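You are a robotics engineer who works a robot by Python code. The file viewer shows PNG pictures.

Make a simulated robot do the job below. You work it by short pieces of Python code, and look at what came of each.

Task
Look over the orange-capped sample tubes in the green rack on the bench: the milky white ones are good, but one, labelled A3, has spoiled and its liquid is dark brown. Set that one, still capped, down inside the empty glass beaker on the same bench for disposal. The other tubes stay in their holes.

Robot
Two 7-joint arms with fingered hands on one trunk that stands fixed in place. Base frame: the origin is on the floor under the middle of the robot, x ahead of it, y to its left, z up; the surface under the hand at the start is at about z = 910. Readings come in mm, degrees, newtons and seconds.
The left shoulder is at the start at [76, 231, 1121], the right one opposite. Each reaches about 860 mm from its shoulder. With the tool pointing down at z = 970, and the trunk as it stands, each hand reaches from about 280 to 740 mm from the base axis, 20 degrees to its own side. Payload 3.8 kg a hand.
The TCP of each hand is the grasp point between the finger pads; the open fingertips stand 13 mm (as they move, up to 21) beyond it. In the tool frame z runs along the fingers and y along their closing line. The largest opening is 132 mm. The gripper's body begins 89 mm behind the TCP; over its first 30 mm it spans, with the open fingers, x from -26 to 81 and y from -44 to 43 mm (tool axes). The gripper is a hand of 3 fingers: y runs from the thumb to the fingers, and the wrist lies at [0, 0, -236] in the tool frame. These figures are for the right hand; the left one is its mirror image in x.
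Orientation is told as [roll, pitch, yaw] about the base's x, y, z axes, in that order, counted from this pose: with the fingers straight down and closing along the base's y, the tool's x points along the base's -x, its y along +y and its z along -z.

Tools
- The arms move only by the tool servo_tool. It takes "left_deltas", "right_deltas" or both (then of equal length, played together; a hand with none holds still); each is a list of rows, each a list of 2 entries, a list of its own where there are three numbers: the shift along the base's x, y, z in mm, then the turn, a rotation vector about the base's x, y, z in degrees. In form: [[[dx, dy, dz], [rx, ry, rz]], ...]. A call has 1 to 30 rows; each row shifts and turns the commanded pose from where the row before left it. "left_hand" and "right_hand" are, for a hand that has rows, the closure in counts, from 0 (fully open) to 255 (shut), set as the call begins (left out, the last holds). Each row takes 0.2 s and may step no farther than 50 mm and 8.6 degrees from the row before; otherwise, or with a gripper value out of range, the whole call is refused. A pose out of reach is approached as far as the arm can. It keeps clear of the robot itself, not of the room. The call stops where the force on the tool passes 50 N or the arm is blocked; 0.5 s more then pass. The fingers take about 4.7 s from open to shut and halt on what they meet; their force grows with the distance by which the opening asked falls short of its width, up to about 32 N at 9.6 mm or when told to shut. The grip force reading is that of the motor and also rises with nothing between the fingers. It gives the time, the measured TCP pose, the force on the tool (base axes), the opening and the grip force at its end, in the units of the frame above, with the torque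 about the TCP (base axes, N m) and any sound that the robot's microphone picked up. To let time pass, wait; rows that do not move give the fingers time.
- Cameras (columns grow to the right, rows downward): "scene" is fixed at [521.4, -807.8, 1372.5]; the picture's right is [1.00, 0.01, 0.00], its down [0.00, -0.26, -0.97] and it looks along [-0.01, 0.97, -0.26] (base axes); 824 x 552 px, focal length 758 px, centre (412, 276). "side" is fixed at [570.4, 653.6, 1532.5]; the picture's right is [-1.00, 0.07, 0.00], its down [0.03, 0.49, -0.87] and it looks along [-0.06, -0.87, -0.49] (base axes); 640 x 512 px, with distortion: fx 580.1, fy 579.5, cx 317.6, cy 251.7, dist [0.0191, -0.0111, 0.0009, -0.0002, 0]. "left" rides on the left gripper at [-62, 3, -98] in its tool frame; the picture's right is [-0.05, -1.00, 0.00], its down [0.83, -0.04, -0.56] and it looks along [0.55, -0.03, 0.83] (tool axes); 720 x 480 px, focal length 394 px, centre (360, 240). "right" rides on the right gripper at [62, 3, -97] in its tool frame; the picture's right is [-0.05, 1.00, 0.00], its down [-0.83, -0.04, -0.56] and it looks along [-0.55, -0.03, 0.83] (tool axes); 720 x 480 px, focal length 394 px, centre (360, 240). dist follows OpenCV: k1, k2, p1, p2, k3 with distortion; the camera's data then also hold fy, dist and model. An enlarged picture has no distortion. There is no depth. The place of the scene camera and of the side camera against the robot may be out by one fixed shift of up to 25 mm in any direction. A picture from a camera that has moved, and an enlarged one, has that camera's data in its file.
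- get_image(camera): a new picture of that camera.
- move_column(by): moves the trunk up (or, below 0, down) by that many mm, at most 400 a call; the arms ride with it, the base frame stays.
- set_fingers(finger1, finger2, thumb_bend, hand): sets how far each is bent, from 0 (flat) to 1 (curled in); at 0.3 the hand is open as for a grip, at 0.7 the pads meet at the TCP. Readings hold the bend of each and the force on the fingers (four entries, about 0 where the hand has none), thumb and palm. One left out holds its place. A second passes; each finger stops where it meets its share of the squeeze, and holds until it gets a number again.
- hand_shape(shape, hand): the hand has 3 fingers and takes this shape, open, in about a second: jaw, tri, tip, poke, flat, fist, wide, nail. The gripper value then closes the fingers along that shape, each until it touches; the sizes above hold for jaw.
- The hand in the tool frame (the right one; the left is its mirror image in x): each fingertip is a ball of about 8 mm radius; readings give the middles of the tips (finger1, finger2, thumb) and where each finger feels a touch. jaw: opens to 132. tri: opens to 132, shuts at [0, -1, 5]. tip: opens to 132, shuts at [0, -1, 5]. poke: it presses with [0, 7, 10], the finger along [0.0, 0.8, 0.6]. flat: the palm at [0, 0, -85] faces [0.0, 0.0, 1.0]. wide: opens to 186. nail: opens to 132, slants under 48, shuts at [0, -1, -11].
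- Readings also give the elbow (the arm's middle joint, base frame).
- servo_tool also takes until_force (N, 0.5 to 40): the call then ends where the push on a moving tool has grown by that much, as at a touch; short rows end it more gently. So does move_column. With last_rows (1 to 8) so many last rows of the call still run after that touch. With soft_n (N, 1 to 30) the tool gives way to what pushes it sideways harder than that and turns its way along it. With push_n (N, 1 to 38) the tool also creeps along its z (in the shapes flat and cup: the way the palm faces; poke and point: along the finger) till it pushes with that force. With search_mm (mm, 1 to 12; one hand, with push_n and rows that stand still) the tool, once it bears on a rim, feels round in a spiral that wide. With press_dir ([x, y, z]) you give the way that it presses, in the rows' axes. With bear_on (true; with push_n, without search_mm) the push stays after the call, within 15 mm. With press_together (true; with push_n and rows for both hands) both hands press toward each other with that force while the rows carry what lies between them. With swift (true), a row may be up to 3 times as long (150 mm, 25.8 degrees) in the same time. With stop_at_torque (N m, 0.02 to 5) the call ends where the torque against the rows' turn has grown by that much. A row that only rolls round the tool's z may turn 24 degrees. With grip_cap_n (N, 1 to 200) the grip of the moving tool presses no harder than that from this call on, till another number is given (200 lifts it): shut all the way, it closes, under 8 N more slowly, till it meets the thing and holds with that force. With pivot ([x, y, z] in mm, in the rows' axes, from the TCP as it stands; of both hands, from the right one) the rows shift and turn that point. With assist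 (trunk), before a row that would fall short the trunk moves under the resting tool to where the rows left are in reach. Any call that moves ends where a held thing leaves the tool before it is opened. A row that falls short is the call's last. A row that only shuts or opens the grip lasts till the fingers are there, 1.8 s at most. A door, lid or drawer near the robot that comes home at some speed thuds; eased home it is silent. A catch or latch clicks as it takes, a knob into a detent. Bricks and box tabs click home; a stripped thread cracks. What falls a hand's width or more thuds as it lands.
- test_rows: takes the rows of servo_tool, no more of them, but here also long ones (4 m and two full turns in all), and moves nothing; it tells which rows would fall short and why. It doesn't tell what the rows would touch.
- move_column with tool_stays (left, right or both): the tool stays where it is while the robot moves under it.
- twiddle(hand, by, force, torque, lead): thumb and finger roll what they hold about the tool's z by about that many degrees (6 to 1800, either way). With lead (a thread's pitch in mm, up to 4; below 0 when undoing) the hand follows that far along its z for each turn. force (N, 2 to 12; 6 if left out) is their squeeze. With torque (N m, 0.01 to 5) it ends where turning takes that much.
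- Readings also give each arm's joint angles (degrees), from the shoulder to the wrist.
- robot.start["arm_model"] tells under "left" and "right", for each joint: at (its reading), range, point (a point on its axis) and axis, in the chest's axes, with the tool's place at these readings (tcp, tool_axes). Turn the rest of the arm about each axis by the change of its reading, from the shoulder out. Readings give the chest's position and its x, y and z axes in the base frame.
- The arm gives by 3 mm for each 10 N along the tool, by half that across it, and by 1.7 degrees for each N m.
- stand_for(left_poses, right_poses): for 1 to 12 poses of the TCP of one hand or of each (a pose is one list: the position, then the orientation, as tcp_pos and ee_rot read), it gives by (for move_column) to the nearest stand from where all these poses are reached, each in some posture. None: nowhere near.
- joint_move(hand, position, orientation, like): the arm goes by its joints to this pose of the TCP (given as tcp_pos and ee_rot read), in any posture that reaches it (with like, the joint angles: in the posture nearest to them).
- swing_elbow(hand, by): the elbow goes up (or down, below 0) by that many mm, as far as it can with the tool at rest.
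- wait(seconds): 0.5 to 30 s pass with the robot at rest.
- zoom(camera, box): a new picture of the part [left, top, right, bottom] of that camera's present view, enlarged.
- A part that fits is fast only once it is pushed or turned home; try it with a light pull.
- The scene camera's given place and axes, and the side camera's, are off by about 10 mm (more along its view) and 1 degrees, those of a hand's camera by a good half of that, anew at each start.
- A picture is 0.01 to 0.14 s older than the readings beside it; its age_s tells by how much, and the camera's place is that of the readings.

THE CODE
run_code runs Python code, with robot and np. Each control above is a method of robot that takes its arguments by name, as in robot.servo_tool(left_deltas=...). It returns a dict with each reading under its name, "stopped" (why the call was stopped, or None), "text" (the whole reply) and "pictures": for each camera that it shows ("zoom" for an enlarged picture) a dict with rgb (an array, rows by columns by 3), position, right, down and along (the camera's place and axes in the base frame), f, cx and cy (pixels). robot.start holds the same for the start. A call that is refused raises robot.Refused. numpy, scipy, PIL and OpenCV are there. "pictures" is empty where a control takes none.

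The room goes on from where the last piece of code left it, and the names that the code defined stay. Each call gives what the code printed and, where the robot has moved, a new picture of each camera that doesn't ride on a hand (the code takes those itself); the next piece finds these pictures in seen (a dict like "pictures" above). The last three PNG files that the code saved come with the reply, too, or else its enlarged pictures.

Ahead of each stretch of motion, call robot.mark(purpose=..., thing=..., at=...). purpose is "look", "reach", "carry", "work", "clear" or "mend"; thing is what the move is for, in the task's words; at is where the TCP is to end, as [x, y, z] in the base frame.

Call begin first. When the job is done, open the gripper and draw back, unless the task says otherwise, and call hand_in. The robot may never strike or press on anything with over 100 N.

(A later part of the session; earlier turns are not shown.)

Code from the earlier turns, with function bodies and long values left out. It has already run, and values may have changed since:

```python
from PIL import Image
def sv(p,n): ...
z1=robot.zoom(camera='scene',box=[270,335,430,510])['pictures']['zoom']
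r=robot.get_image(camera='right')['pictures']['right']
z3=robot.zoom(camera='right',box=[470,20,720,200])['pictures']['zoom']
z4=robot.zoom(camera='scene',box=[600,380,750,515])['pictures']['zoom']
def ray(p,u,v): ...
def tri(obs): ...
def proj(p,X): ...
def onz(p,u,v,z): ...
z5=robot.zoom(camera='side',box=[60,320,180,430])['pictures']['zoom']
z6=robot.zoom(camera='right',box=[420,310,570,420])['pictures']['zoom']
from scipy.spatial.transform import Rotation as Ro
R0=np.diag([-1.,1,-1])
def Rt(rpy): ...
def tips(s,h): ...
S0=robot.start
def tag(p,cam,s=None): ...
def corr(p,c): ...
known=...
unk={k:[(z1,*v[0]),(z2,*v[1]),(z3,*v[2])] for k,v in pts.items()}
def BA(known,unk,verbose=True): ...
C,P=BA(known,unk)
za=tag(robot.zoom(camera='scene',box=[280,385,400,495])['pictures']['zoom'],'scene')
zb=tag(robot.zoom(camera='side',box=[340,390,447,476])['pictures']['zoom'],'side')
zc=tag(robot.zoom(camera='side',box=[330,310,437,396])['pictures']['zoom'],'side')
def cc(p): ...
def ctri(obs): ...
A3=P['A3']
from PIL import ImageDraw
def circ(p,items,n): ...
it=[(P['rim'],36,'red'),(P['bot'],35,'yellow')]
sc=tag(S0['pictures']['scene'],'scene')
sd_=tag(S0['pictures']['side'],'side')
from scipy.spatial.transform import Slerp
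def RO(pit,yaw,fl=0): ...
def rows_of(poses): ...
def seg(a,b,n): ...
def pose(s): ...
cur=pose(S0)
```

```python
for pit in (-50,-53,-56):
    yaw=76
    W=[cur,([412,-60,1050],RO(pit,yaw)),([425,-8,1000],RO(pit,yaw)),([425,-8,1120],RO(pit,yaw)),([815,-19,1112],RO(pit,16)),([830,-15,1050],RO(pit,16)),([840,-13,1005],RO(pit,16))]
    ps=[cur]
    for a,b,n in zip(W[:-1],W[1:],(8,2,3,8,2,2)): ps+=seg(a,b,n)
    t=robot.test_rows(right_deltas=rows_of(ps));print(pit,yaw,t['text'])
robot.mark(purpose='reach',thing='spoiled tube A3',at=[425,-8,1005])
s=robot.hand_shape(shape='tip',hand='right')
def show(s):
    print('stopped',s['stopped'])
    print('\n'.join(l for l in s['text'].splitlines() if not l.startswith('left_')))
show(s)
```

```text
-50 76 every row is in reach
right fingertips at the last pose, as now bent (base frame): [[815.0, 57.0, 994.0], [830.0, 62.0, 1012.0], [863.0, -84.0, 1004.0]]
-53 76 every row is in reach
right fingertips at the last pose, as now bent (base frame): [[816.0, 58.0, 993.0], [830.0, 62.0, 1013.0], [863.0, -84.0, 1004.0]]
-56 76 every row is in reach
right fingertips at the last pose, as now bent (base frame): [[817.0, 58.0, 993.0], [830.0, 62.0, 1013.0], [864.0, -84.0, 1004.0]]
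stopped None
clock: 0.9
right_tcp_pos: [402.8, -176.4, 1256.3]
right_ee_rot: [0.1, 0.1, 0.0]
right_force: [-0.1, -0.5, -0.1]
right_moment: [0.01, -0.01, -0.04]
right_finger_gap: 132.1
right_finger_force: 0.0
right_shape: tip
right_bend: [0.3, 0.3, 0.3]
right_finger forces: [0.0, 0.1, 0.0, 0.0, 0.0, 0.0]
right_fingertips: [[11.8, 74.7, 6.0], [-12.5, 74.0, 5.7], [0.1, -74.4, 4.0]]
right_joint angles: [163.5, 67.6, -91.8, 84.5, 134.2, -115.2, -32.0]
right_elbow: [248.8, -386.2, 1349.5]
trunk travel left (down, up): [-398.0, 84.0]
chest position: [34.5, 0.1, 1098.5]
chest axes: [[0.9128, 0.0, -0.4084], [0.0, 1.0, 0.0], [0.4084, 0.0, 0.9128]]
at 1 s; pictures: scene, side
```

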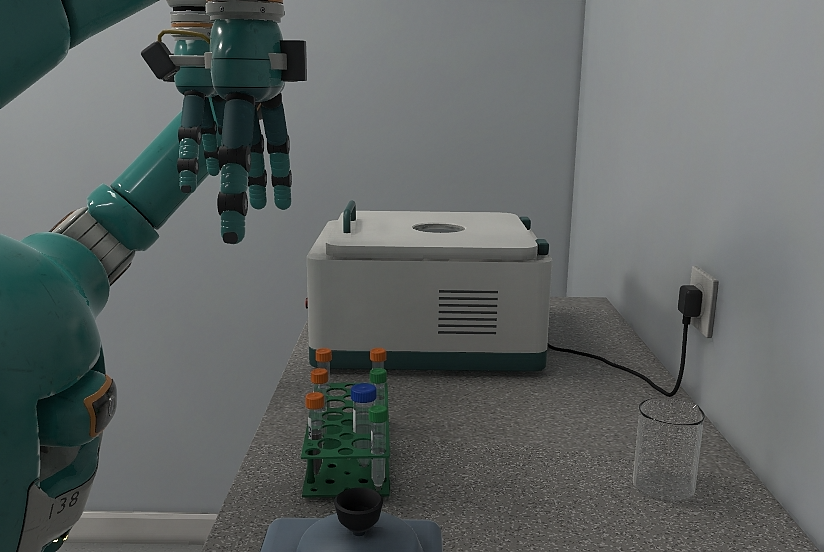

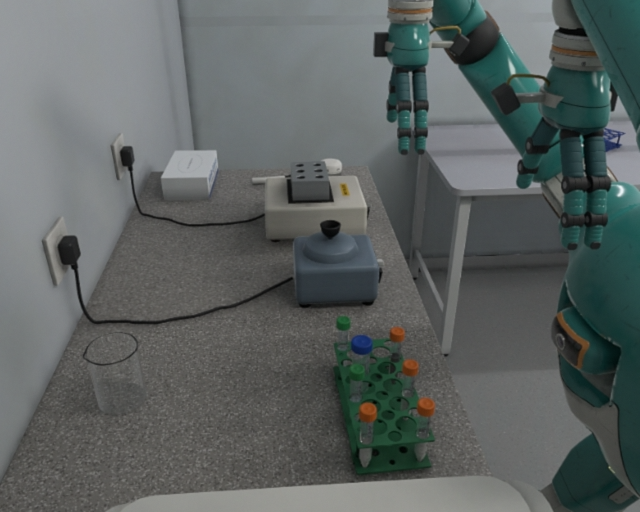

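```python
PIT,YAW=-54,75
def ease(n):
    t=np.linspace(0,1,n+1)[1:];return 0.3*t+0.7*(1-np.cos(np.pi*t))/2
def eseg(a,b,n):
    s=Slerp([0,1],Ro.concatenate([a[1],b[1]]))
    return [(np.array(a[0],float)+(np.array(b[0],float)-a[0])*t,s(min(t,1))) for t in ease(n)]
Rg=RO(PIT,YAW);ax=Rg.as_matrix()@R0
G=np.array([425.5,-7.6,1000])
pre=(G-42*ax[:,2],Rg)
cur=pose(s)
rows=rows_of([cur]+eseg(cur,pre,17))
t=robot.test_rows(right_deltas=rows);print(pre[0],t['text'])
if t['text'].startswith('every row'):
    robot.mark(purpose='reach',thing='spoiled tube A3',at=[float(x) for x in G])
    s=robot.servo_tool(right_deltas=rows,right_hand=178);show(s);cmd=pre
    r1=tag(robot.get_image(camera='right')['pictures']['right'],'right');sv(r1,'r1.png')
    zd=tag(robot.zoom(camera='scene',box=[230,310,410,450])['pictures']['zoom'],'scene'); sv(zd,'zd.png')
    ze=tag(robot.zoom(camera='side',box=[335,265,470,373])['pictures']['zoom'],'side'); sv(ze,'ze.png')
    T=tips(s,'right');print(T.round(1));print(proj(cc(zd),T).round(),proj(cc(ze),T).round(),proj(cc(r1),T).round(),proj(cc(r1),A3))
```

```text
[ 416.70566175  -40.42091717 1024.6869806 ] every row is in reach
right fingertips at the last pose, as now bent (base frame): [[344.0, -24.0, 1013.0], [347.0, -10.0, 1033.0], [489.0, -56.0, 1024.0]]
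stopped None
clock: 4.8
right_tcp_pos: [416.7, -39.8, 1024.8]
right_ee_rot: [0.0, -54.1, 75.1]
right_force: [0.3, 0.5, 0.2]
right_moment: [-0.02, 0.01, 0.07]
right_finger_gap: 40.0
right_finger_force: 0.1
right_shape: tip
right_bend: [0.58, 0.58, 0.58]
right_finger forces: [0.1, 0.0, 0.0, 0.0, 0.0, 0.0]
right_fingertips: [[12.6, 26.6, 4.9], [-11.6, 27.3, 4.9], [0.0, -27.7, 3.7]]
right_joint angles: [117.4, 88.1, -81.9, 135.1, 109.7, -28.6, -96.5]
right_elbow: [248.6, -495.9, 1194.1]
right joints allow a turn about the tool's z of: [320.0, -80.0]
trunk travel left (down, up): [-398.0, 84.0]
chest position: [34.2, -0.5, 1097.5]
chest axes: [[0.9121, 0.0, -0.41], [0.0, 1.0, 0.0], [0.41, 0.0, 0.9121]]
[[ 390.1  -36.3 1011.7]
 [ 393.1  -22.4 1031.3]
 [ 444.2  -44.  1022.6]]
[[252. 376.]
 [268. 292.]
 [440. 353.]] [[389. 249.]
 [394. 225.]
 [216. 214.]] [[456. 175.]
 [453. 255.]
 [248. 232.]] [354.6748509 202.069374 ]
at 5 s; pictures: scene, side, r1.png, zd.png, ze.png
```

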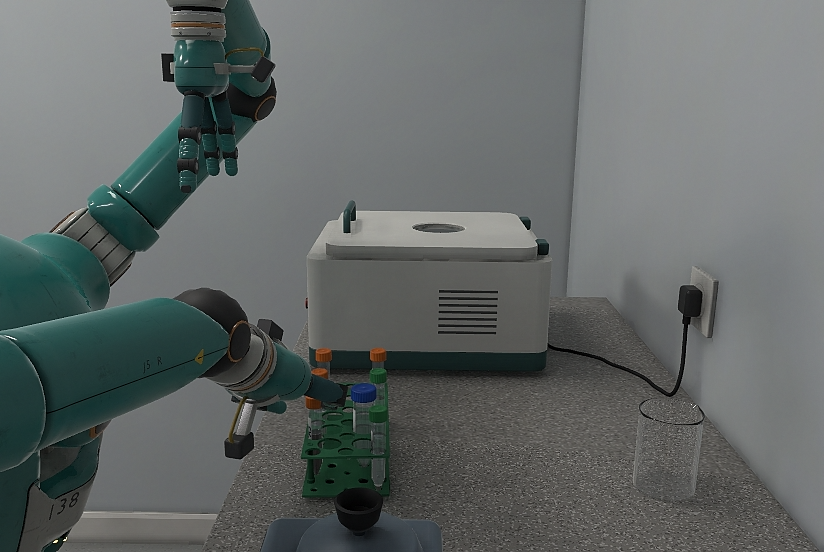

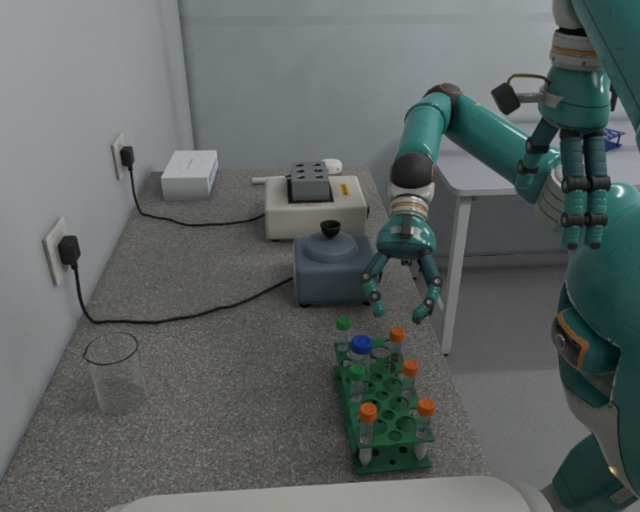

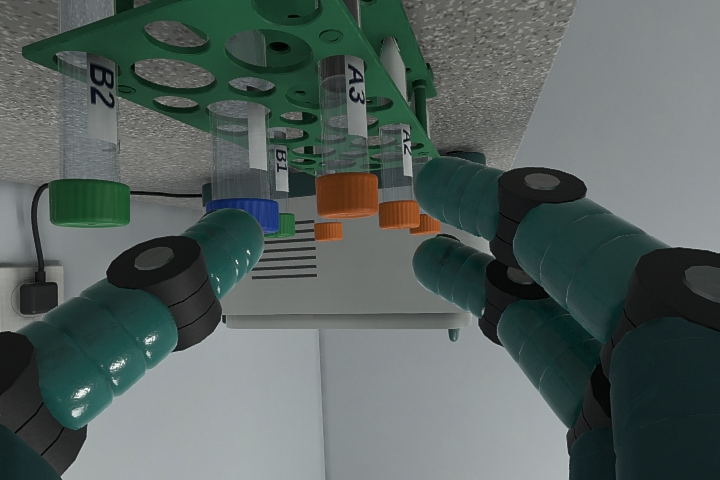

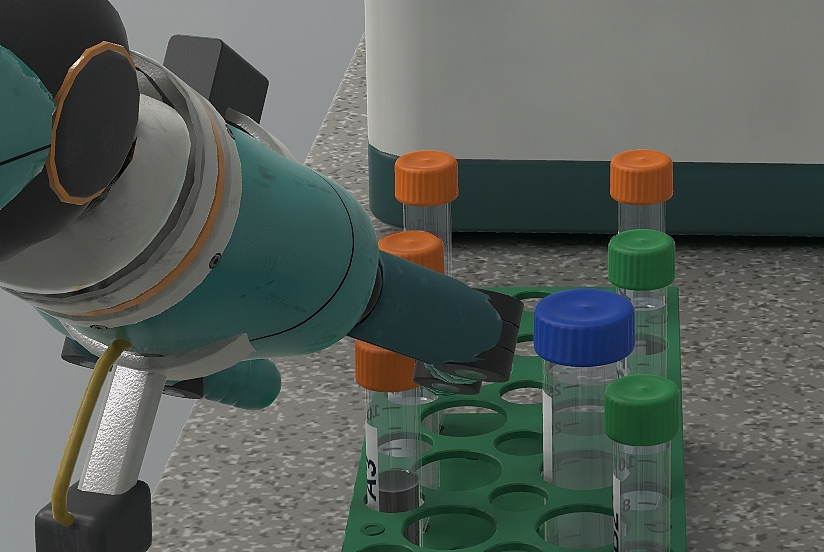

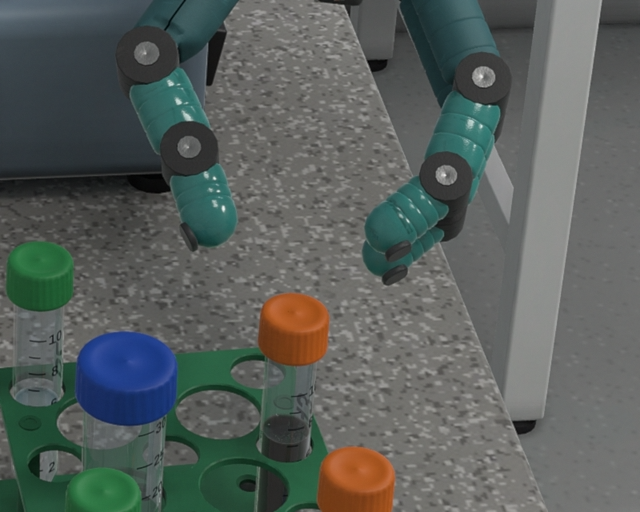

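```python
zf=tag(robot.zoom(camera='right',box=[170,100,500,320])['pictures']['zoom'],'right')
known2=known+[(ze,T[0],(388,251),2),(ze,T[1],(390,228),2),(ze,T[2],(211,220),2),(zd,T[0],(253,383),2),
 (r1,T[0],(446,184),3),(r1,T[1],(440,263),3),(r1,T[2],(233,237),3)]
unk['A3']=unk['A3'][:3]+[(za,285,52),(zc,401,122),(r1,347,215),(ze,294,311)]
unk['B2']=unk['B2'][:3]+[(r1,90,223),(ze,41,258),(zd,641,387)]
unk['A2']=unk['A2'][:3]+[(r1,399,227),(ze,358,468)]
unk['A4']=unk['A4'][:2]+[(r1,328,239.5),(zd,641,158)]
C,P=BA(known2,unk)
A3=P['A3']
print(proj(cc(r1),T).round(),proj(cc(ze),T).round())
circ(zf,[(A3,10.7,'red'),(A3-[0,0,13.5],10.7,'yellow')]+[(t,0.1,'red') for t in T],'a.png')
for pit in (-42,-46):
    W=[pose(s),([425,-8,1000],RO(pit,75)),([425,-8,1120],RO(pit,75)),([815,-19,1112],RO(pit,16)),([830,-15,1050],RO(pit,16)),([840,-13,1005],RO(pit,16))]
    ps=[W[0]]
    for a,b,n in zip(W[:-1],W[1:],(2,3,8,2,2)): ps+=seg(a,b,n)
    t=robot.test_rows(right_deltas=rows_of(ps));print(pit,t['text'])
```

```text
cost 15.401309489440465 shift [16.   1.4 -5.8]
scene [20.35  4.72  5.24  0.25  0.19 -0.33]
side [-1.622e+01  7.950e+00  5.960e+00 -2.200e-01  6.000e-02  1.000e-02]
right [ 6.   -2.9  15.75  0.54 -0.14  0.47]
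A3 [ 424.9   -6.6 1013.7] [0.4 0.6 0.4]
A2 [ 420.9   65.1 1013.4] [0.5 0.8 0.5]
B2 [ 498.7  -39.2 1013.5] [0.5 0.7 0.5]
blue [ 478.9   14.1 1014.9] [0.6 0.9 0.7]
A4 [ 489.3  141.4 1013.4] [0.7 1.2 0.7]
A1 [ 417.2  137.5 1014.1] [0.8 1.2 0.9]
rim [ 829.2  -11.6 1000.8] [0.9 1.3 1. ]
bot [829.3 -11.2 906.4] [0.9 1.4 1.1]
[ 0.3  0.5  1.2  0.3 -0.5 -0.2  0.  -0.1 -0.5 -0.6  0.2  0.8 -1.3  0.6
  0.  -0.4 -0.2  0.4 -0.  -0.1  0.8 -0.6 -1.   1.1  0.9  0.2  0.8 -1.3
 -0.3  0.7 -0.6 -0.5  0.6  0.1 -0.2  1.2 -0.1 -0.2 -0.2 -0.1 -0.5  0.1
  0.2 -0.6  0.1  0.3  0.1 -0.5  0.3 -0.1 -0.   0.5 -0.3  0.   0.4 -0.1
  0.4 -0.4 -0.3 -0.4 -0.3 -0.1  0.3 -0.1  0.1  0.3  0.1 -0.3 -0.4 -0.2
 -0.1  0.  -0.2  0.   0.4  0.2 -0.1  0.4  0.1 -0.1  0.3 -0.2  0.5  0.
  0.4  0.2 -0.1 -0.  -0.1  0.  -0.2 -0.2 -0.4 -0.1 -0.2 -0.3  0.1 -0.1
  0.1  0.1 -0.  -0.   0.6 -0.1  0.2  0.3  0.2 -0.4 -0.1  0.2  0.4 -0.3
  0.1  0.   1.5 -0.7  2.   1.1 -0.3  0.9  1.2  0.1 -0.4]
[[444. 182.]
 [442. 263.]
 [232. 240.]] [[386. 253.]
 [392. 228.]
 [213. 217.]]
-42 right hand would fall short: row 13 (row 13: the arm is stretched; short by 11.0 mm and 2.0 degrees; no clear posture reaches the last pose from here; it does with the tool turned by [8.0, -29.0, 0.0] degrees about the base axes; with assist the robot looks for a place from which the rows are in reach)
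right fingertips at the last pose, as now bent (base frame): [[827.0, 11.0, 994.0], [844.0, 16.0, 1010.0], [850.0, -40.0, 1003.0]]
-46 every row is in reach
right fingertips at the last pose, as now bent (base frame): [[828.0, 11.0, 994.0], [844.0, 16.0, 1011.0], [850.0, -40.0, 1003.0]]
at 5 s; pictures: scene, side, a.png
```

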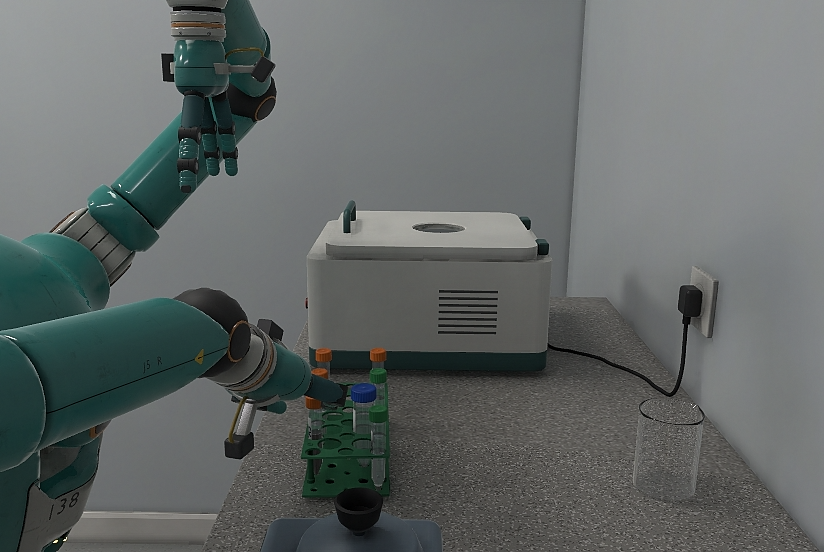

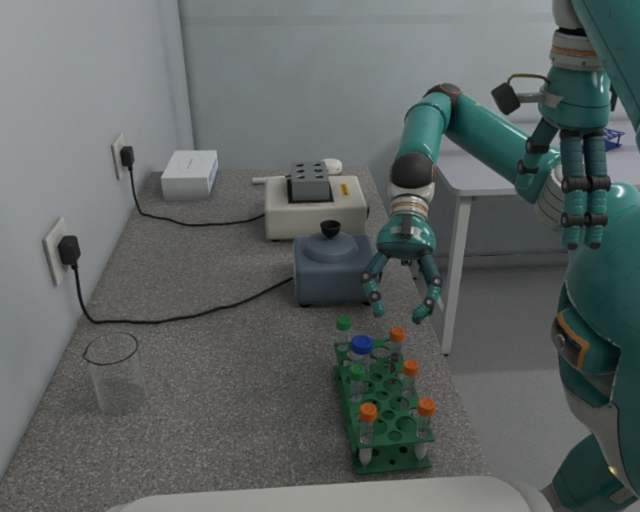

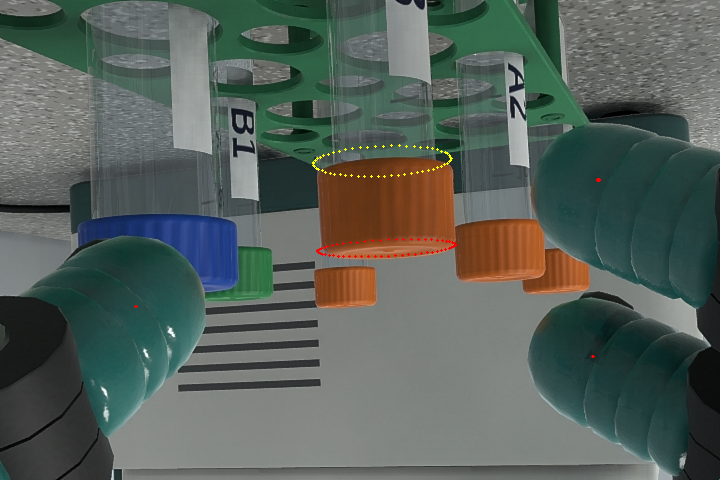

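```python
G=np.array([424.0,-10.0,1002.6])
cur=pose(s)
rows=rows_of([(cur[0],Rg)]+eseg((cur[0],Rg),(G,Rg),5))
robot.mark(purpose='reach',thing='spoiled tube A3',at=[float(x) for x in G])
s=robot.servo_tool(right_deltas=rows,right_hand=190);show(s)
zf=tag(robot.zoom(camera='right',box=[170,100,500,320])['pictures']['zoom'],'right')
ze2=tag(robot.zoom(camera='side',box=[345,290,452,376])['pictures']['zoom'],'side')
T2=tips(s,'right');print(T2.round(1))
n=np.array([np.cos(np.radians(YAW)),np.sin(np.radians(YAW)),0]);m=np.array([-n[1],n[0],0])
print(((T2-A3)@np.array([n,m,[0,0,1]]).T).round(1))
it=[(A3,10.7,'red'),(A3-[0,0,13.5],10.7,'yellow')]+[(t,0.1,'red') for t in T2]
circ(zf,it,'a.png');circ(ze2,it,'b.png')
```

```text
stopped None
clock: 6.1
right_tcp_pos: [424.3, -10.8, 1003.3]
right_ee_rot: [0.2, -54.0, 74.9]
right_force: [-0.5, 0.3, -0.9]
right_moment: [-0.02, -0.02, 0.01]
right_finger_gap: 31.7
right_finger_force: 0.1
right_shape: tip
right_bend: [0.6, 0.6, 0.6]
right_finger forces: [0.0, 0.0, 0.1, 0.0, 0.1, 0.0]
right_fingertips: [[12.4, 24.0, 6.1], [-11.8, 23.9, 6.1], [-0.1, -26.1, 4.2]]
right_joint angles: [117.3, 81.2, -85.1, 134.0, 96.7, -25.6, -85.0]
right_elbow: [280.4, -476.5, 1191.1]
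right joints allow a turn about the tool's z of: [320.0, -80.0]
trunk travel left (down, up): [-398.0, 84.0]
chest position: [34.2, -0.5, 1097.5]
chest axes: [[0.9121, 0.0, -0.41], [0.0, 1.0, 0.0], [0.41, 0.0, 0.9121]]
[[ 400.5   -6.9  989.7]
 [ 404.3    6.8 1009.3]
 [ 450.4  -14.2 1000.9]]
[[ -6.6  23.6 -23.9]
 [  7.6  23.4  -4.4]
 [ -0.8 -26.6 -12.8]]
at 6 s; pictures: scene, side, a.png, b.png
```

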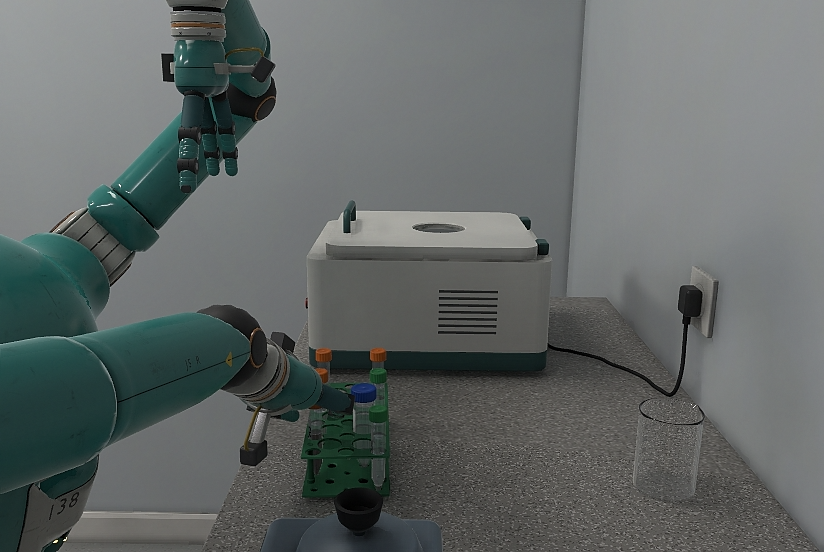

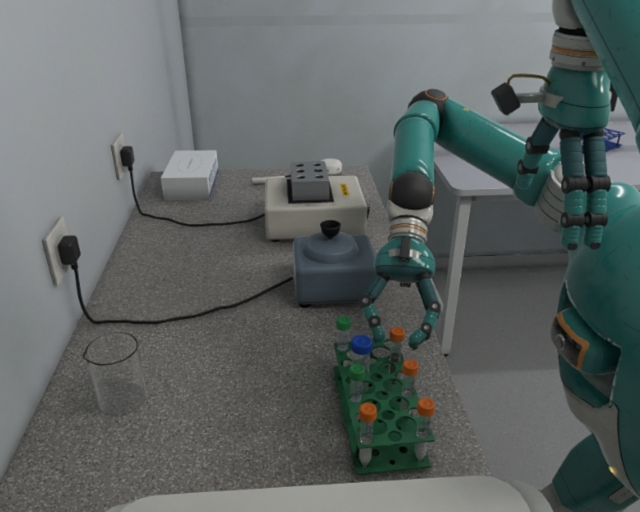

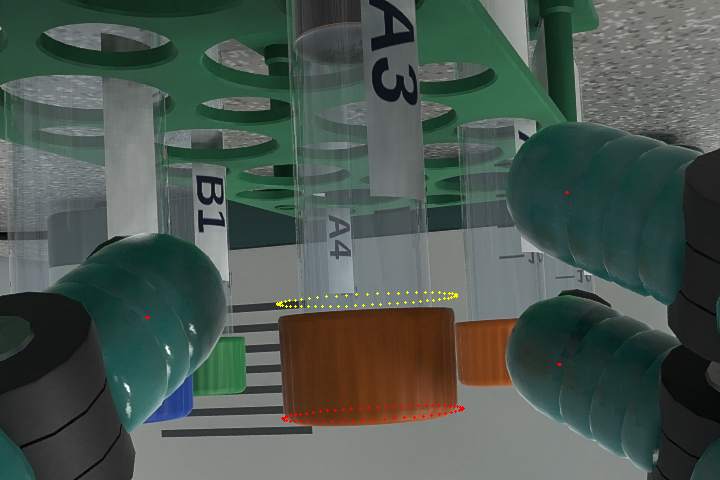

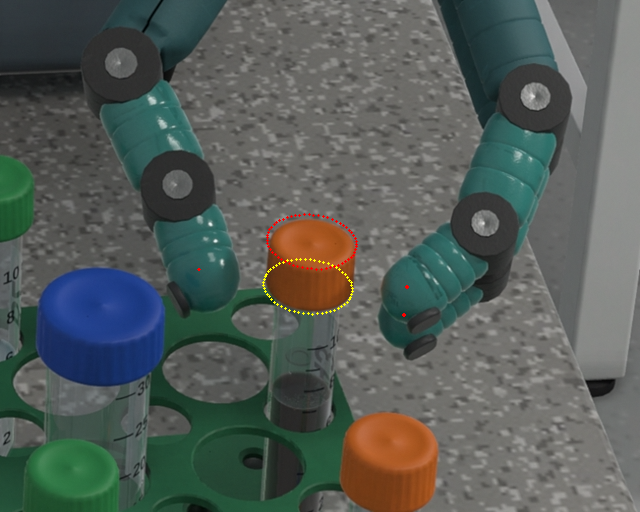

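```python
Z=[[0,0,0],[0,0,0]]
s=robot.servo_tool(right_deltas=[Z],right_hand=255,grip_cap_n=7);show(s)
def look(boxr=[170,60,500,320],boxs=[345,290,452,376]):
    a=tag(robot.zoom(camera='right',box=boxr)['pictures']['zoom'],'right');sv(a,'a.png')
    b=tag(robot.zoom(camera='side',box=boxs)['pictures']['zoom'],'side');sv(b,'b.png')
    return a,b
g1,g2=look()
print(((tips(s,'right')-A3)@np.array([n,m,[0,0,1]]).T).round(1))
```

```text
stopped None
clock: 7.8
right_tcp_pos: [424.1, -10.8, 1003.3]
right_ee_rot: [0.2, -53.9, 74.8]
right_force: [0.2, 1.0, -0.9]
right_mean force: [-0.27, -0.04, 0.21]
right_moment: [-0.01, 0.04, -0.06]
right_finger_gap: 11.3
right_finger_force: 5.4
right_shape: tip
right_bend: [0.68, 0.66, 0.65]
right_finger forces: [2.2, 3.6, 0.0, 0.0, 5.7, 0.1]
right_fingertips: [[11.2, 11.9, 5.1], [-11.9, 13.8, 5.6], [0.3, -16.4, 3.8]]
right_touch: [[9.1, 6.1, 8.3], [-10.1, 9.1, 3.8], [-2.4, -10.1, 2.8]]
right_joint angles: [117.3, 81.2, -85.0, 134.0, 96.8, -25.6, -85.0]
right_elbow: [280.4, -476.5, 1191.1]
right joints allow a turn about the tool's z of: [320.0, -80.0]
trunk travel left (down, up): [-398.0, 84.0]
chest position: [34.2, -0.5, 1097.5]
chest axes: [[0.9121, 0.0, -0.41], [0.0, 1.0, 0.0], [0.41, 0.0, 0.9121]]
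[[ -6.8  11.6 -22.4]
 [  7.3  13.5  -4. ]
 [ -1.4 -16.7 -12.9]]
at 8 s; pictures: scene, side, a.png, b.png
```

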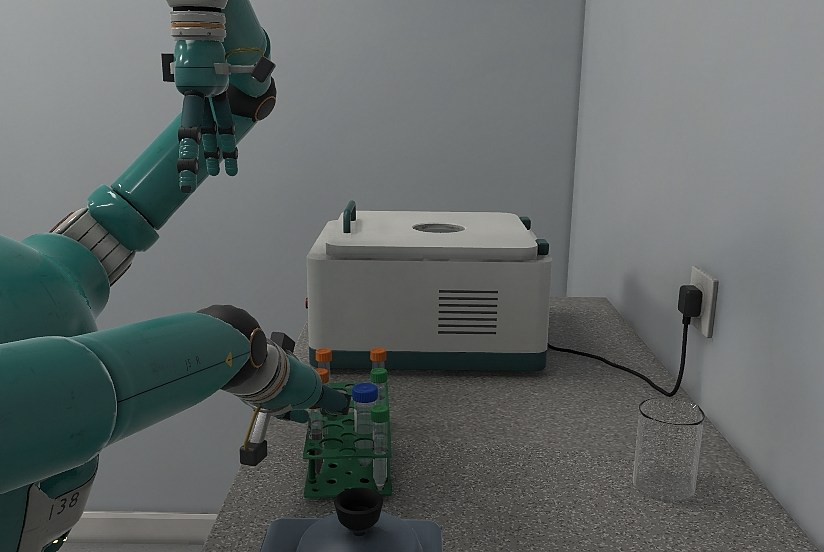

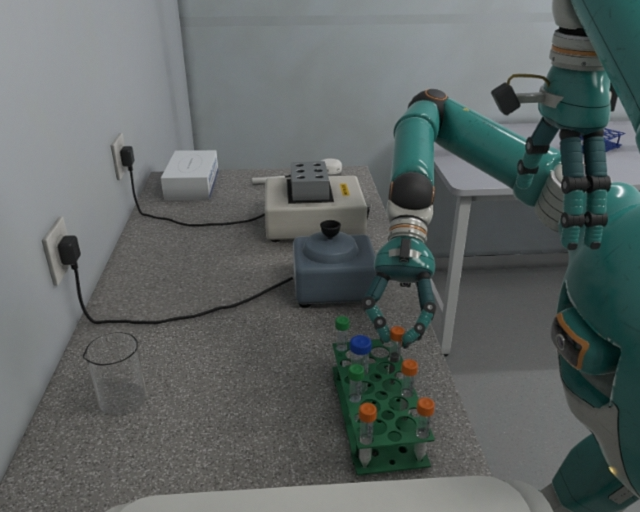

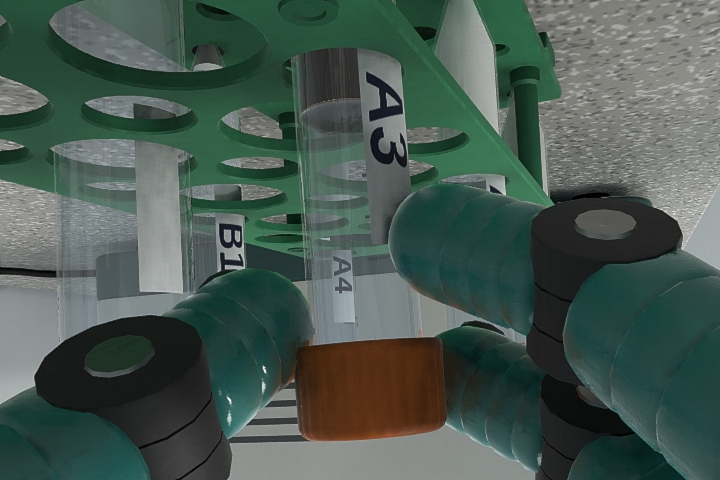

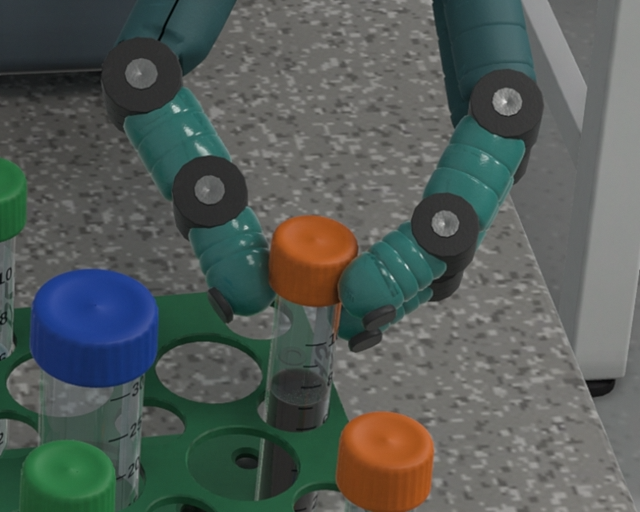

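```python
robot.mark(purpose='carry',thing='spoiled tube A3',at=[830,-12,1012])
s=robot.servo_tool(right_deltas=[[[0,0,d],[0,0,0]] for d in (3,5,7,8,7)]);show(s)
g1,g2=look([130,0,580,330],[335,280,470,388])
g3=tag(robot.zoom(camera='scene',box=[240,350,450,500])['pictures']['zoom'],'scene');sv(g3,'c.png')
```

```text
stopped None
clock: 9.2
right_tcp_pos: [422.3, -11.5, 1034.8]
right_ee_rot: [0.1, -54.0, 75.0]
right_force: [-0.4, 0.1, 0.6]
right_moment: [0.02, 0.03, 0.0]
right_finger_gap: 11.2
right_finger_force: 5.2
right_shape: tip
right_bend: [0.68, 0.66, 0.65]
right_finger forces: [1.6, 3.5, 0.1, 0.0, 5.0, 0.1]
right_fingertips: [[12.6, 10.5, 4.8], [-11.9, 13.8, 5.6], [0.3, -16.4, 3.8]]
right_touch: [[8.6, 5.5, 8.5], [-9.7, 9.0, 3.9], [-2.4, -10.2, 1.9]]
right_joint angles: [120.7, 82.3, -83.0, 133.0, 104.1, -28.6, -88.1]
right_elbow: [273.5, -475.2, 1200.6]
right joints allow a turn about the tool's z of: [310.0, -80.0]
trunk travel left (down, up): [-398.0, 84.0]
chest position: [34.0, -0.5, 1097.7]
chest axes: [[0.9124, 0.0, -0.4094], [0.0, 1.0, 0.0], [0.4094, 0.0, 0.9124]]
at 9 s; pictures: scene, side, a.png, b.png, c.png
```

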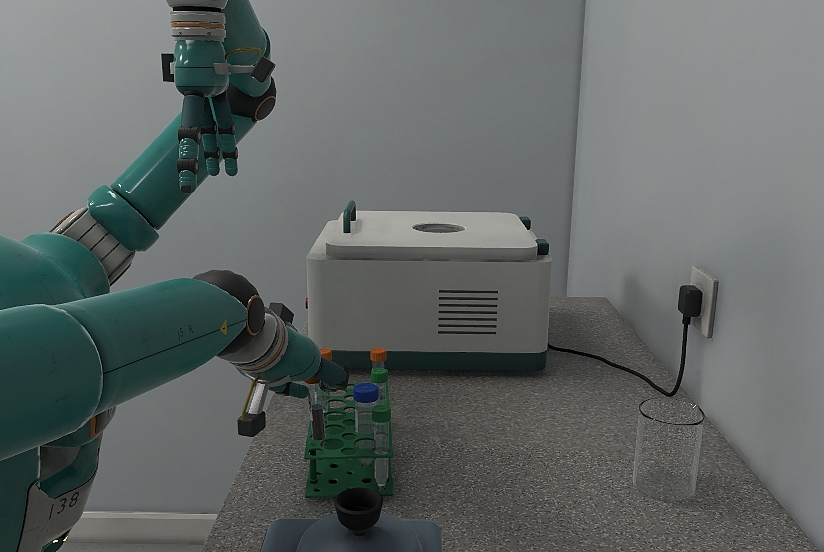

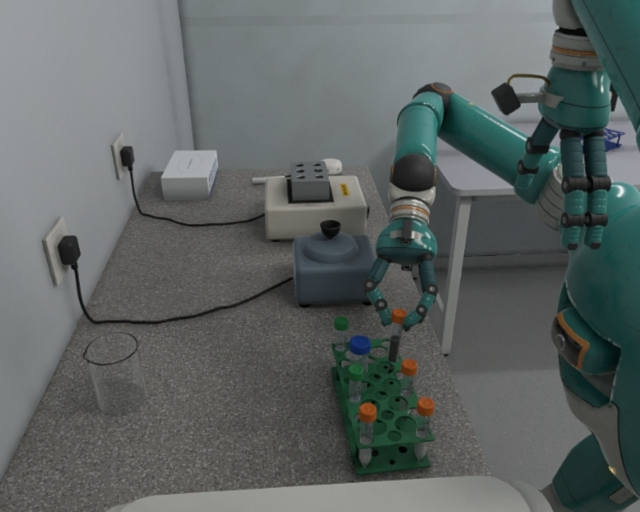

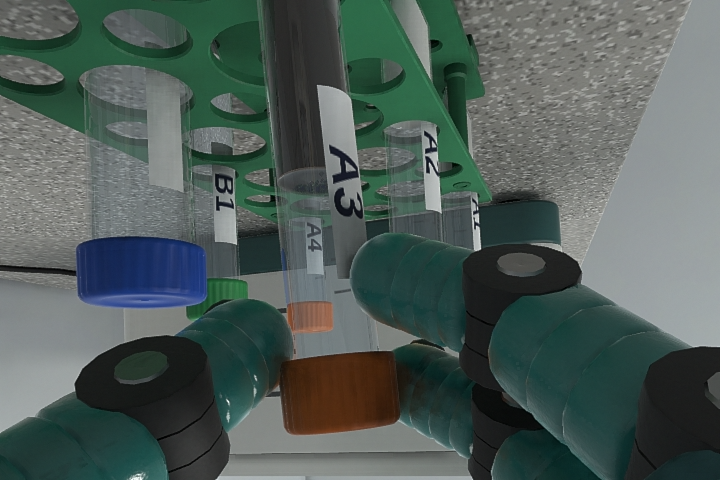

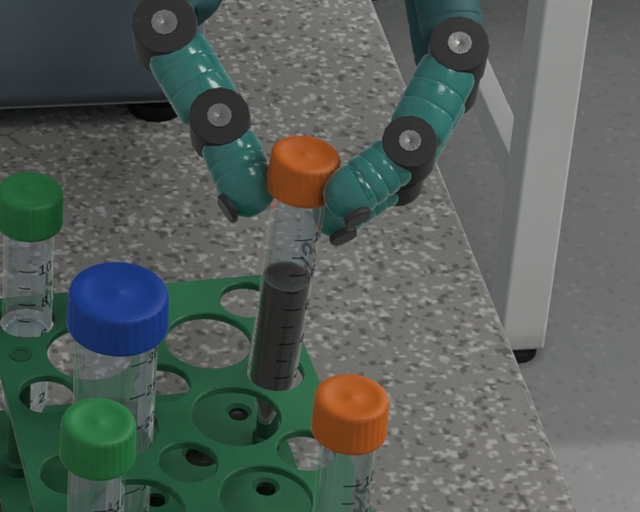

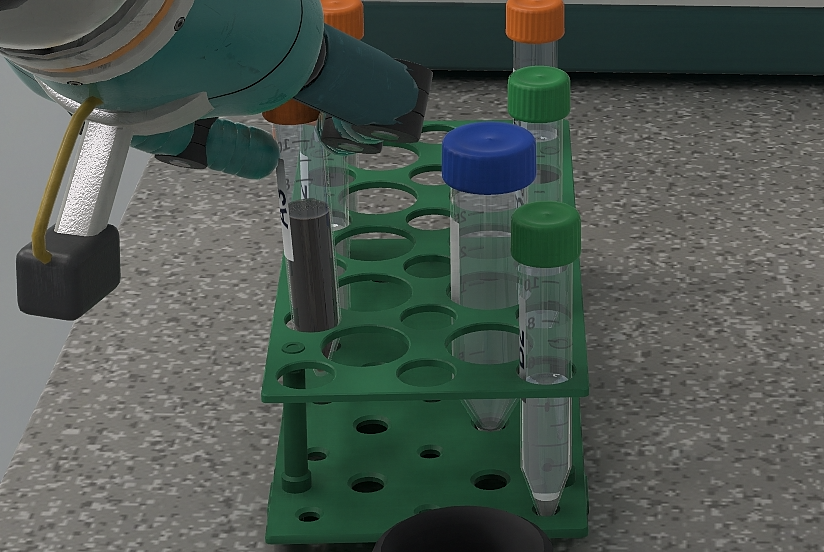

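```python
s=robot.servo_tool(right_deltas=[[d,[0,0,0]] for d in ([-0.7,0,6],[-1.2,0,10],[-1.3,0,14],[0,0,18],[2,-1,20],[5,-2,18],[6,-2,10])]);show(s)
g1,g2=look([130,0,580,330],[320,225,490,361])
g3=tag(robot.zoom(camera='scene',box=[230,280,450,430])['pictures']['zoom'],'scene');sv(g3,'c.png')
```

```text
stopped None
clock: 11.0
right_tcp_pos: [432.8, -15.1, 1131.7]
right_ee_rot: [0.2, -53.9, 74.8]
right_force: [0.3, 0.9, -0.1]
right_moment: [-0.01, -0.03, -0.02]
right_finger_gap: 10.2
right_finger_force: 5.2
right_shape: tip
right_bend: [0.68, 0.66, 0.65]
right_finger forces: [1.0, 4.2, 0.0, 0.0, 4.7, 0.0]
right_fingertips: [[12.1, 11.5, 6.1], [-11.9, 13.8, 5.6], [0.3, -16.4, 3.8]]
right_touch: [[8.9, 4.9, 7.9], [-9.9, 9.0, 4.1], [-2.5, -10.0, 2.1]]
right_joint angles: [127.0, 82.7, -73.4, 124.0, 121.8, -41.6, -95.1]
right_elbow: [266.7, -471.4, 1228.3]
right joints allow a turn about the tool's z of: [300.0, -80.0]
trunk travel left (down, up): [-398.0, 84.0]
chest position: [33.4, -0.5, 1098.2]
chest axes: [[0.9128, 0.0, -0.4084], [0.0, 1.0, 0.0], [0.4084, 0.0, 0.9128]]
at 11 s; pictures: scene, side, a.png, b.png, c.png
```

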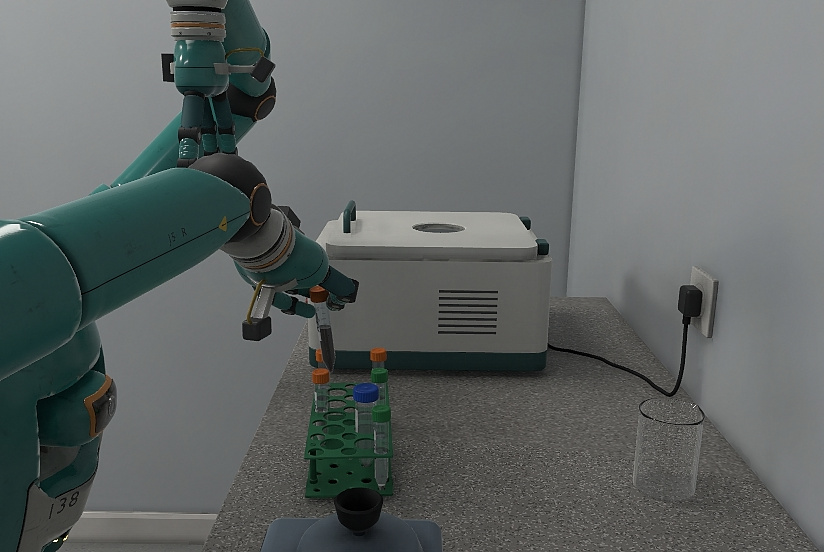

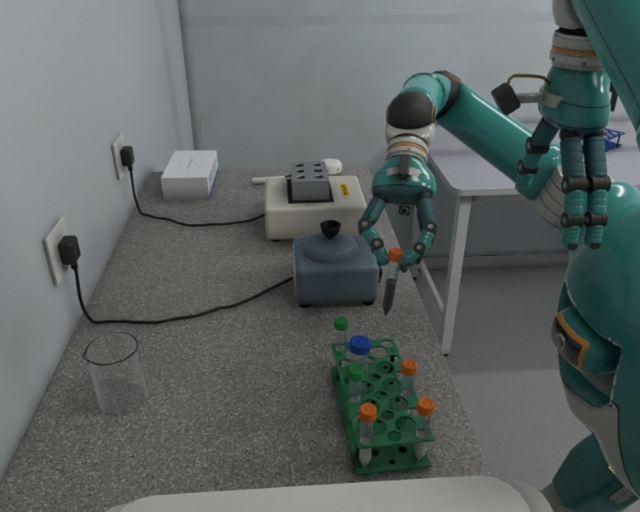

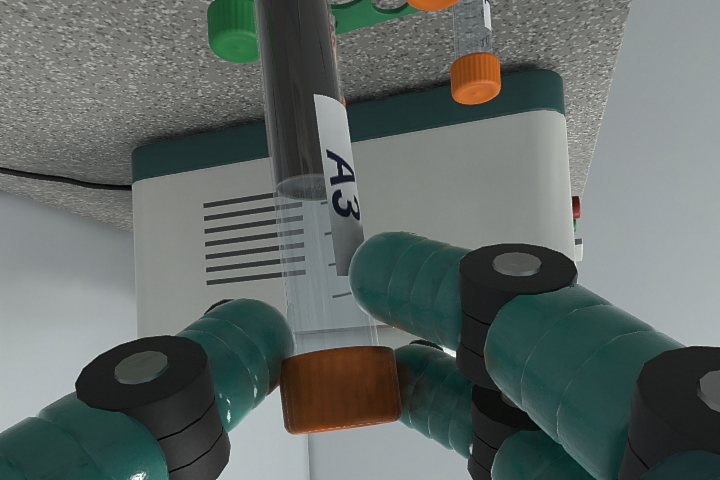

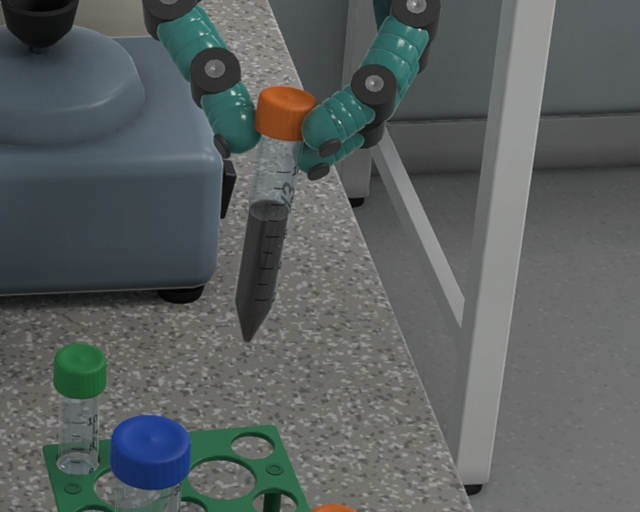

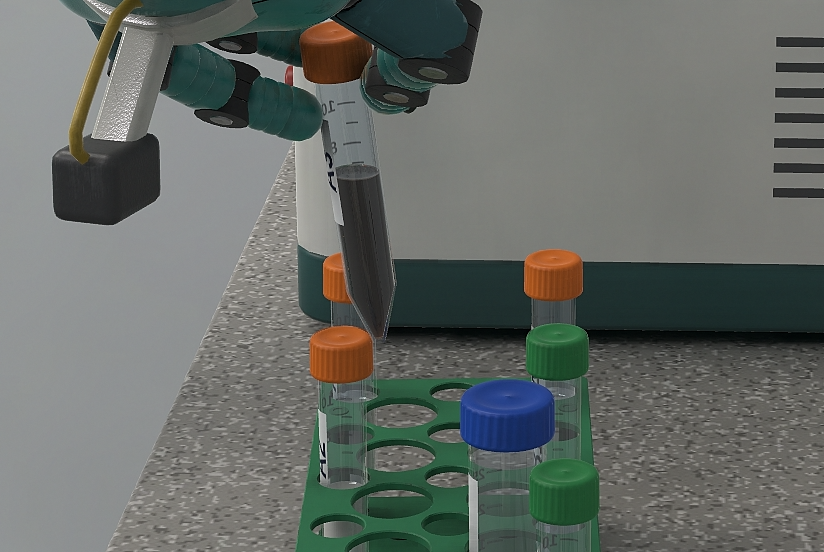

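```python
tipw,e1=ctri([(g2,247,340),(g3,380,341)]);topw,e2=ctri([(g2,287,97),(g3,334,30)])
print(tipw,e1,topw,e2,np.linalg.norm(tipw-topw))
def totool(s,X): return (np.array(X)-s['right_tcp_pos'])@Rt(s['right_ee_rot'])
tipT,topT=totool(s,tipw),totool(s,topw);print(tipT,topT)
d=(tipw-topw)/np.linalg.norm(tipw-topw);print('fwd,lat',np.degrees(np.arcsin(d@n)),np.degrees(np.arcsin(d@m)))
# joint discs: intersect rays with tool planes x=const
def onx(p,u,v,x):
    o,dd=ray(cc(p),u,v);o=totool(s,o);dd=dd@Rt(s['right_ee_rot']);return (o+dd*(x-o[0])/dd[0]).round(1)
print('thumb dip,pip',onx(g2,214,68,-10),onx(g1,142,367,10),onx(g3,397,97,10),onx(g3,433,74,11))
print('f dip,pip',onx(g2,373,85,-21),onx(g2,415,5,-22),onx(g1,516,264,21),onx(g3,220,120,21))
print('triang',totool(s,ctri([(g1,142,367),(g3,397,97)])[0]),totool(s,ctri([(g1,516,264),(g3,220,120)])[0]))
```

```text
[ 443.8   -6.5 1041.3] [0.5, 0.5] [ 433.7  -13.  1141.9] [0.1, 0.1] 101.31446096189836
[66.45317136 -8.57776864 62.26971898] [-9.57455646 -0.3033187  -4.18280604]
fwd,lat 5.035454630408641 -4.5706210137568695
thumb dip,pip [-10.  -27.2 -12.7] [ 10.  -28.3 -12.5] [ 10.  -25.   -6.7] [ 11.  -44.7 -33.8]
f dip,pip [-21.   29.1  -6.4] [-22.   41.  -38.4] [21.  25.9 -8. ] [21.  29.4 -3.1]
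triang [ 11.76814318 -27.58735358 -14.02814059] [ 24.43064022  24.03896943 -14.91917449]
at 11 s; pictures: none, as the robot has not moved
```

```python
from scipy.optimize import minimize
BK=np.array([829.2,-11.5]);RIM=1002.0;FLOOR=908.5
def hand_spheres(op=0):
    S=[]
    for x,sg,ty,dy,dz,py in ((0,-1,17.5,28,-13,46),(12,1,12,26,-11,42),(-12,1,15,28,-11,43)):
        a=np.array([x,sg*(ty+op),5.]);b=np.array([x,sg*(dy+0.7*op),dz]);c=np.array([x,sg*(py+0.35*op),-40.]);e=np.array([x,sg*30,-88.])
        for t in np.linspace(0,1,5): S+= [[*(a+(b-a)*t),8.7],[*(b+(c-b)*t),9],[*(c+(e-c)*t),10]]
        for q,rad,hw in ((b,8.7,10),(c,9.7,11)):
            for th in np.linspace(0,2*np.pi,13)[:-1]:
                for h in (-hw,0,hw): S.append([q[0]+h,q[1]+rad*np.cos(th),q[2]+rad*np.sin(th),0.3])
    return np.array(S)
def tube_spheres():
    L=np.linalg.norm(tipT-topT);u=(tipT-topT)/L
    return np.array([[*(topT+u*k),10.8 if k<14 else min(8,2+(L-k)*0.37)] for k in np.linspace(4,L,25)])
def clear(S,p,R):
    X=p+S[:,:3]@(R.as_matrix()@R0).T
    rr=np.hypot(*(X[:,:2]-BK).T)
    return np.hypot(rr-34.3,np.maximum(X[:,2]-(RIM-1.5),0))-1.5-S[:,3]
def RB(pit,yaw,roll): return Ro.from_euler('z',yaw,degrees=True)*Ro.from_euler('y',pit,degrees=True)*Ro.from_euler('z',roll,degrees=True)
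def W_(p,R,x): return p+(R.as_matrix()@R0)@x
H0,H1=hand_spheres(0),hand_spheres(7)
def best(pit,roll,yaw=16,mg=2.5):
    R=RB(pit,yaw,roll);S=np.vstack([H0,H1,tube_spheres()]);out=[]
    for dx in range(-4,21,2):
        for dy in range(-12,13,2):
            z=1040
            if clear(S,np.array([BK[0]+dx,BK[1]+dy,z]),R).min()<mg: continue
            while clear(S,np.array([BK[0]+dx,BK[1]+dy,z-1]),R).min()>mg and z>990: z-=1
            out.append((z,np.hypot(dx,dy),dx,dy))
    z,_,dx,dy=min(out);p=np.array([BK[0]+dx,BK[1]+dy,z])
    return p,R
for pit in (-49,-53):
    for roll in (-24,-16,-8,0,8,16):
        try:
            p,R=best(pit,roll);print(pit,roll,p,(W_(p,R,tipT)-[*BK,FLOOR]).round(1),(W_(p,R,topT)-[*BK,RIM]).round(1))
        except ValueError: print(pit,roll,'none')
```

```text
-49 -24 [ 827.2  -11.5 1019. ] [-2.6 19.8 21.2] [ 1.6 -3.3 26.3]
-49 -16 [ 829.2  -11.5 1016. ] [ 0.6 10.7 16.7] [ 3.5 -2.  23.6]
-49 -8 [ 829.2  -11.5 1017. ] [ 2.7  1.6 17.1] [ 3.4 -0.7 24.9]
-49 0 [ 835.2  -19.5 1017. ] [ 11.6 -15.3  17.5] [ 9.1 -7.4 25. ]
-49 8 [ 835.2  -15.5 1021. ] [ 15.3 -19.8  22.9] [ 8.7 -2.2 28.9]
-49 16 [ 825.2   -7.5 1025. ] [  9.7 -19.7  29.2] [-1.8  7.1 32.8]
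-53 -24 [ 829.2  -13.5 1020. ] [ 5.4 19.5 22.8] [ 2.9 -5.5 27.4]
-53 -16 [ 829.2  -11.5 1017. ] [ 6.7 12.4 18.1] [ 2.9 -2.2 24.8]
-53 -8 [ 829.2  -11.5 1018. ] [ 8.8  3.3 18.5] [ 2.7 -0.9 26.1]
-53 0 [ 837.2  -19.5 1018. ] [ 19.7 -13.6  19. ] [10.4 -7.6 26.2]
-53 8 [ 829.2  -11.5 1024. ] [ 15.3 -14.1  26.4] [ 2.   1.7 32.1]
-53 16 [ 825.2   -5.5 1026. ] [ 15.5 -16.   30.9] [-2.5  8.9 33.9]
at 11 s; pictures: none, as the robot has not moved
```

```python
Rab=RB(-54,16,-10)
pab=np.array([821.0,-14.5,1116.0])
print('tip above',W_(pab,Rab,tipT)-[*BK,RIM])
cur=pose(s)
ps=eseg(cur,(pab,Rab),16)
ps=[(p+np.array([0,0,8*np.sin(np.pi*t)]),R) for (p,R),t in zip(ps,ease(16))]
rows=rows_of([cur]+ps)
Rf=RB(-50,16,-12);pf=np.array([829.2,-11.5,1016])
t=robot.test_rows(right_deltas=rows+rows_of([ps[-1]]+seg(ps[-1],(pf,Rf),5)));print(t['text'])
if t['text'].startswith('every row'):
    robot.mark(purpose='carry',thing='spoiled tube A3 to the glass beaker',at=[829,-12,1016])
    s=robot.servo_tool(right_deltas=rows);show(s)
    h1,h2=look([130,0,580,330],[20,230,260,422])
    h3=tag(robot.zoom(camera='scene',box=[560,270,810,440])['pictures']['zoom'],'scene');sv(h3,'c.png')
    for q in (h2,h3): print(proj(cc(q),[W_(*pose(s),tipT),W_(*pose(s),topT)]).round(),proj(cc(q),tips(s,'right')).round())
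```

```text
tip above [ 1.55521285  3.01388794 23.24875222]
every row is in reach
right fingertips at the last pose, as now bent (base frame): [[824.0, 0.0, 1003.0], [840.0, 3.0, 1021.0], [834.0, -27.0, 1009.0]]
stopped None
clock: 14.7
right_tcp_pos: [821.5, -17.4, 1114.1]
right_ee_rot: [12.9, -53.0, -0.2]
right_force: [-0.2, 0.2, -0.5]
right_moment: [0.0, -0.02, -0.03]
right_finger_gap: 10.2
right_finger_force: 7.0
right_shape: tip
right_bend: [0.69, 0.66, 0.66]
right_finger forces: [1.7, 4.9, 0.0, 0.1, 6.9, 0.0]
right_fingertips: [[12.2, 11.0, 5.3], [-11.9, 13.8, 5.6], [0.8, -15.5, 3.4]]
right_touch: [[9.1, 5.4, 7.1], [-9.9, 9.6, 3.2], [-1.1, -8.9, 2.5]]
right_joint angles: [131.7, 32.9, -93.3, 43.3, 89.0, -45.6, -49.1]
right_elbow: [387.3, -227.1, 1213.1]
right joints allow a turn about the tool's z of: [220.0, -120.0]
trunk travel left (down, up): [-398.0, 84.0]
chest position: [33.4, -0.6, 1098.2]
chest axes: [[0.9128, 0.0001, -0.4085], [0.0, 1.0, 0.0001], [0.4085, -0.0001, 0.9128]]
[[231. 281.]
 [214. 109.]] [[231. 159.]
 [192. 130.]
 [221. 120.]]
[[382. 399.]
 [395. 126.]] [[354. 174.]
 [399. 118.]
 [411. 181.]]
at 15 s; pictures: scene, side, a.png, b.png, c.png
```

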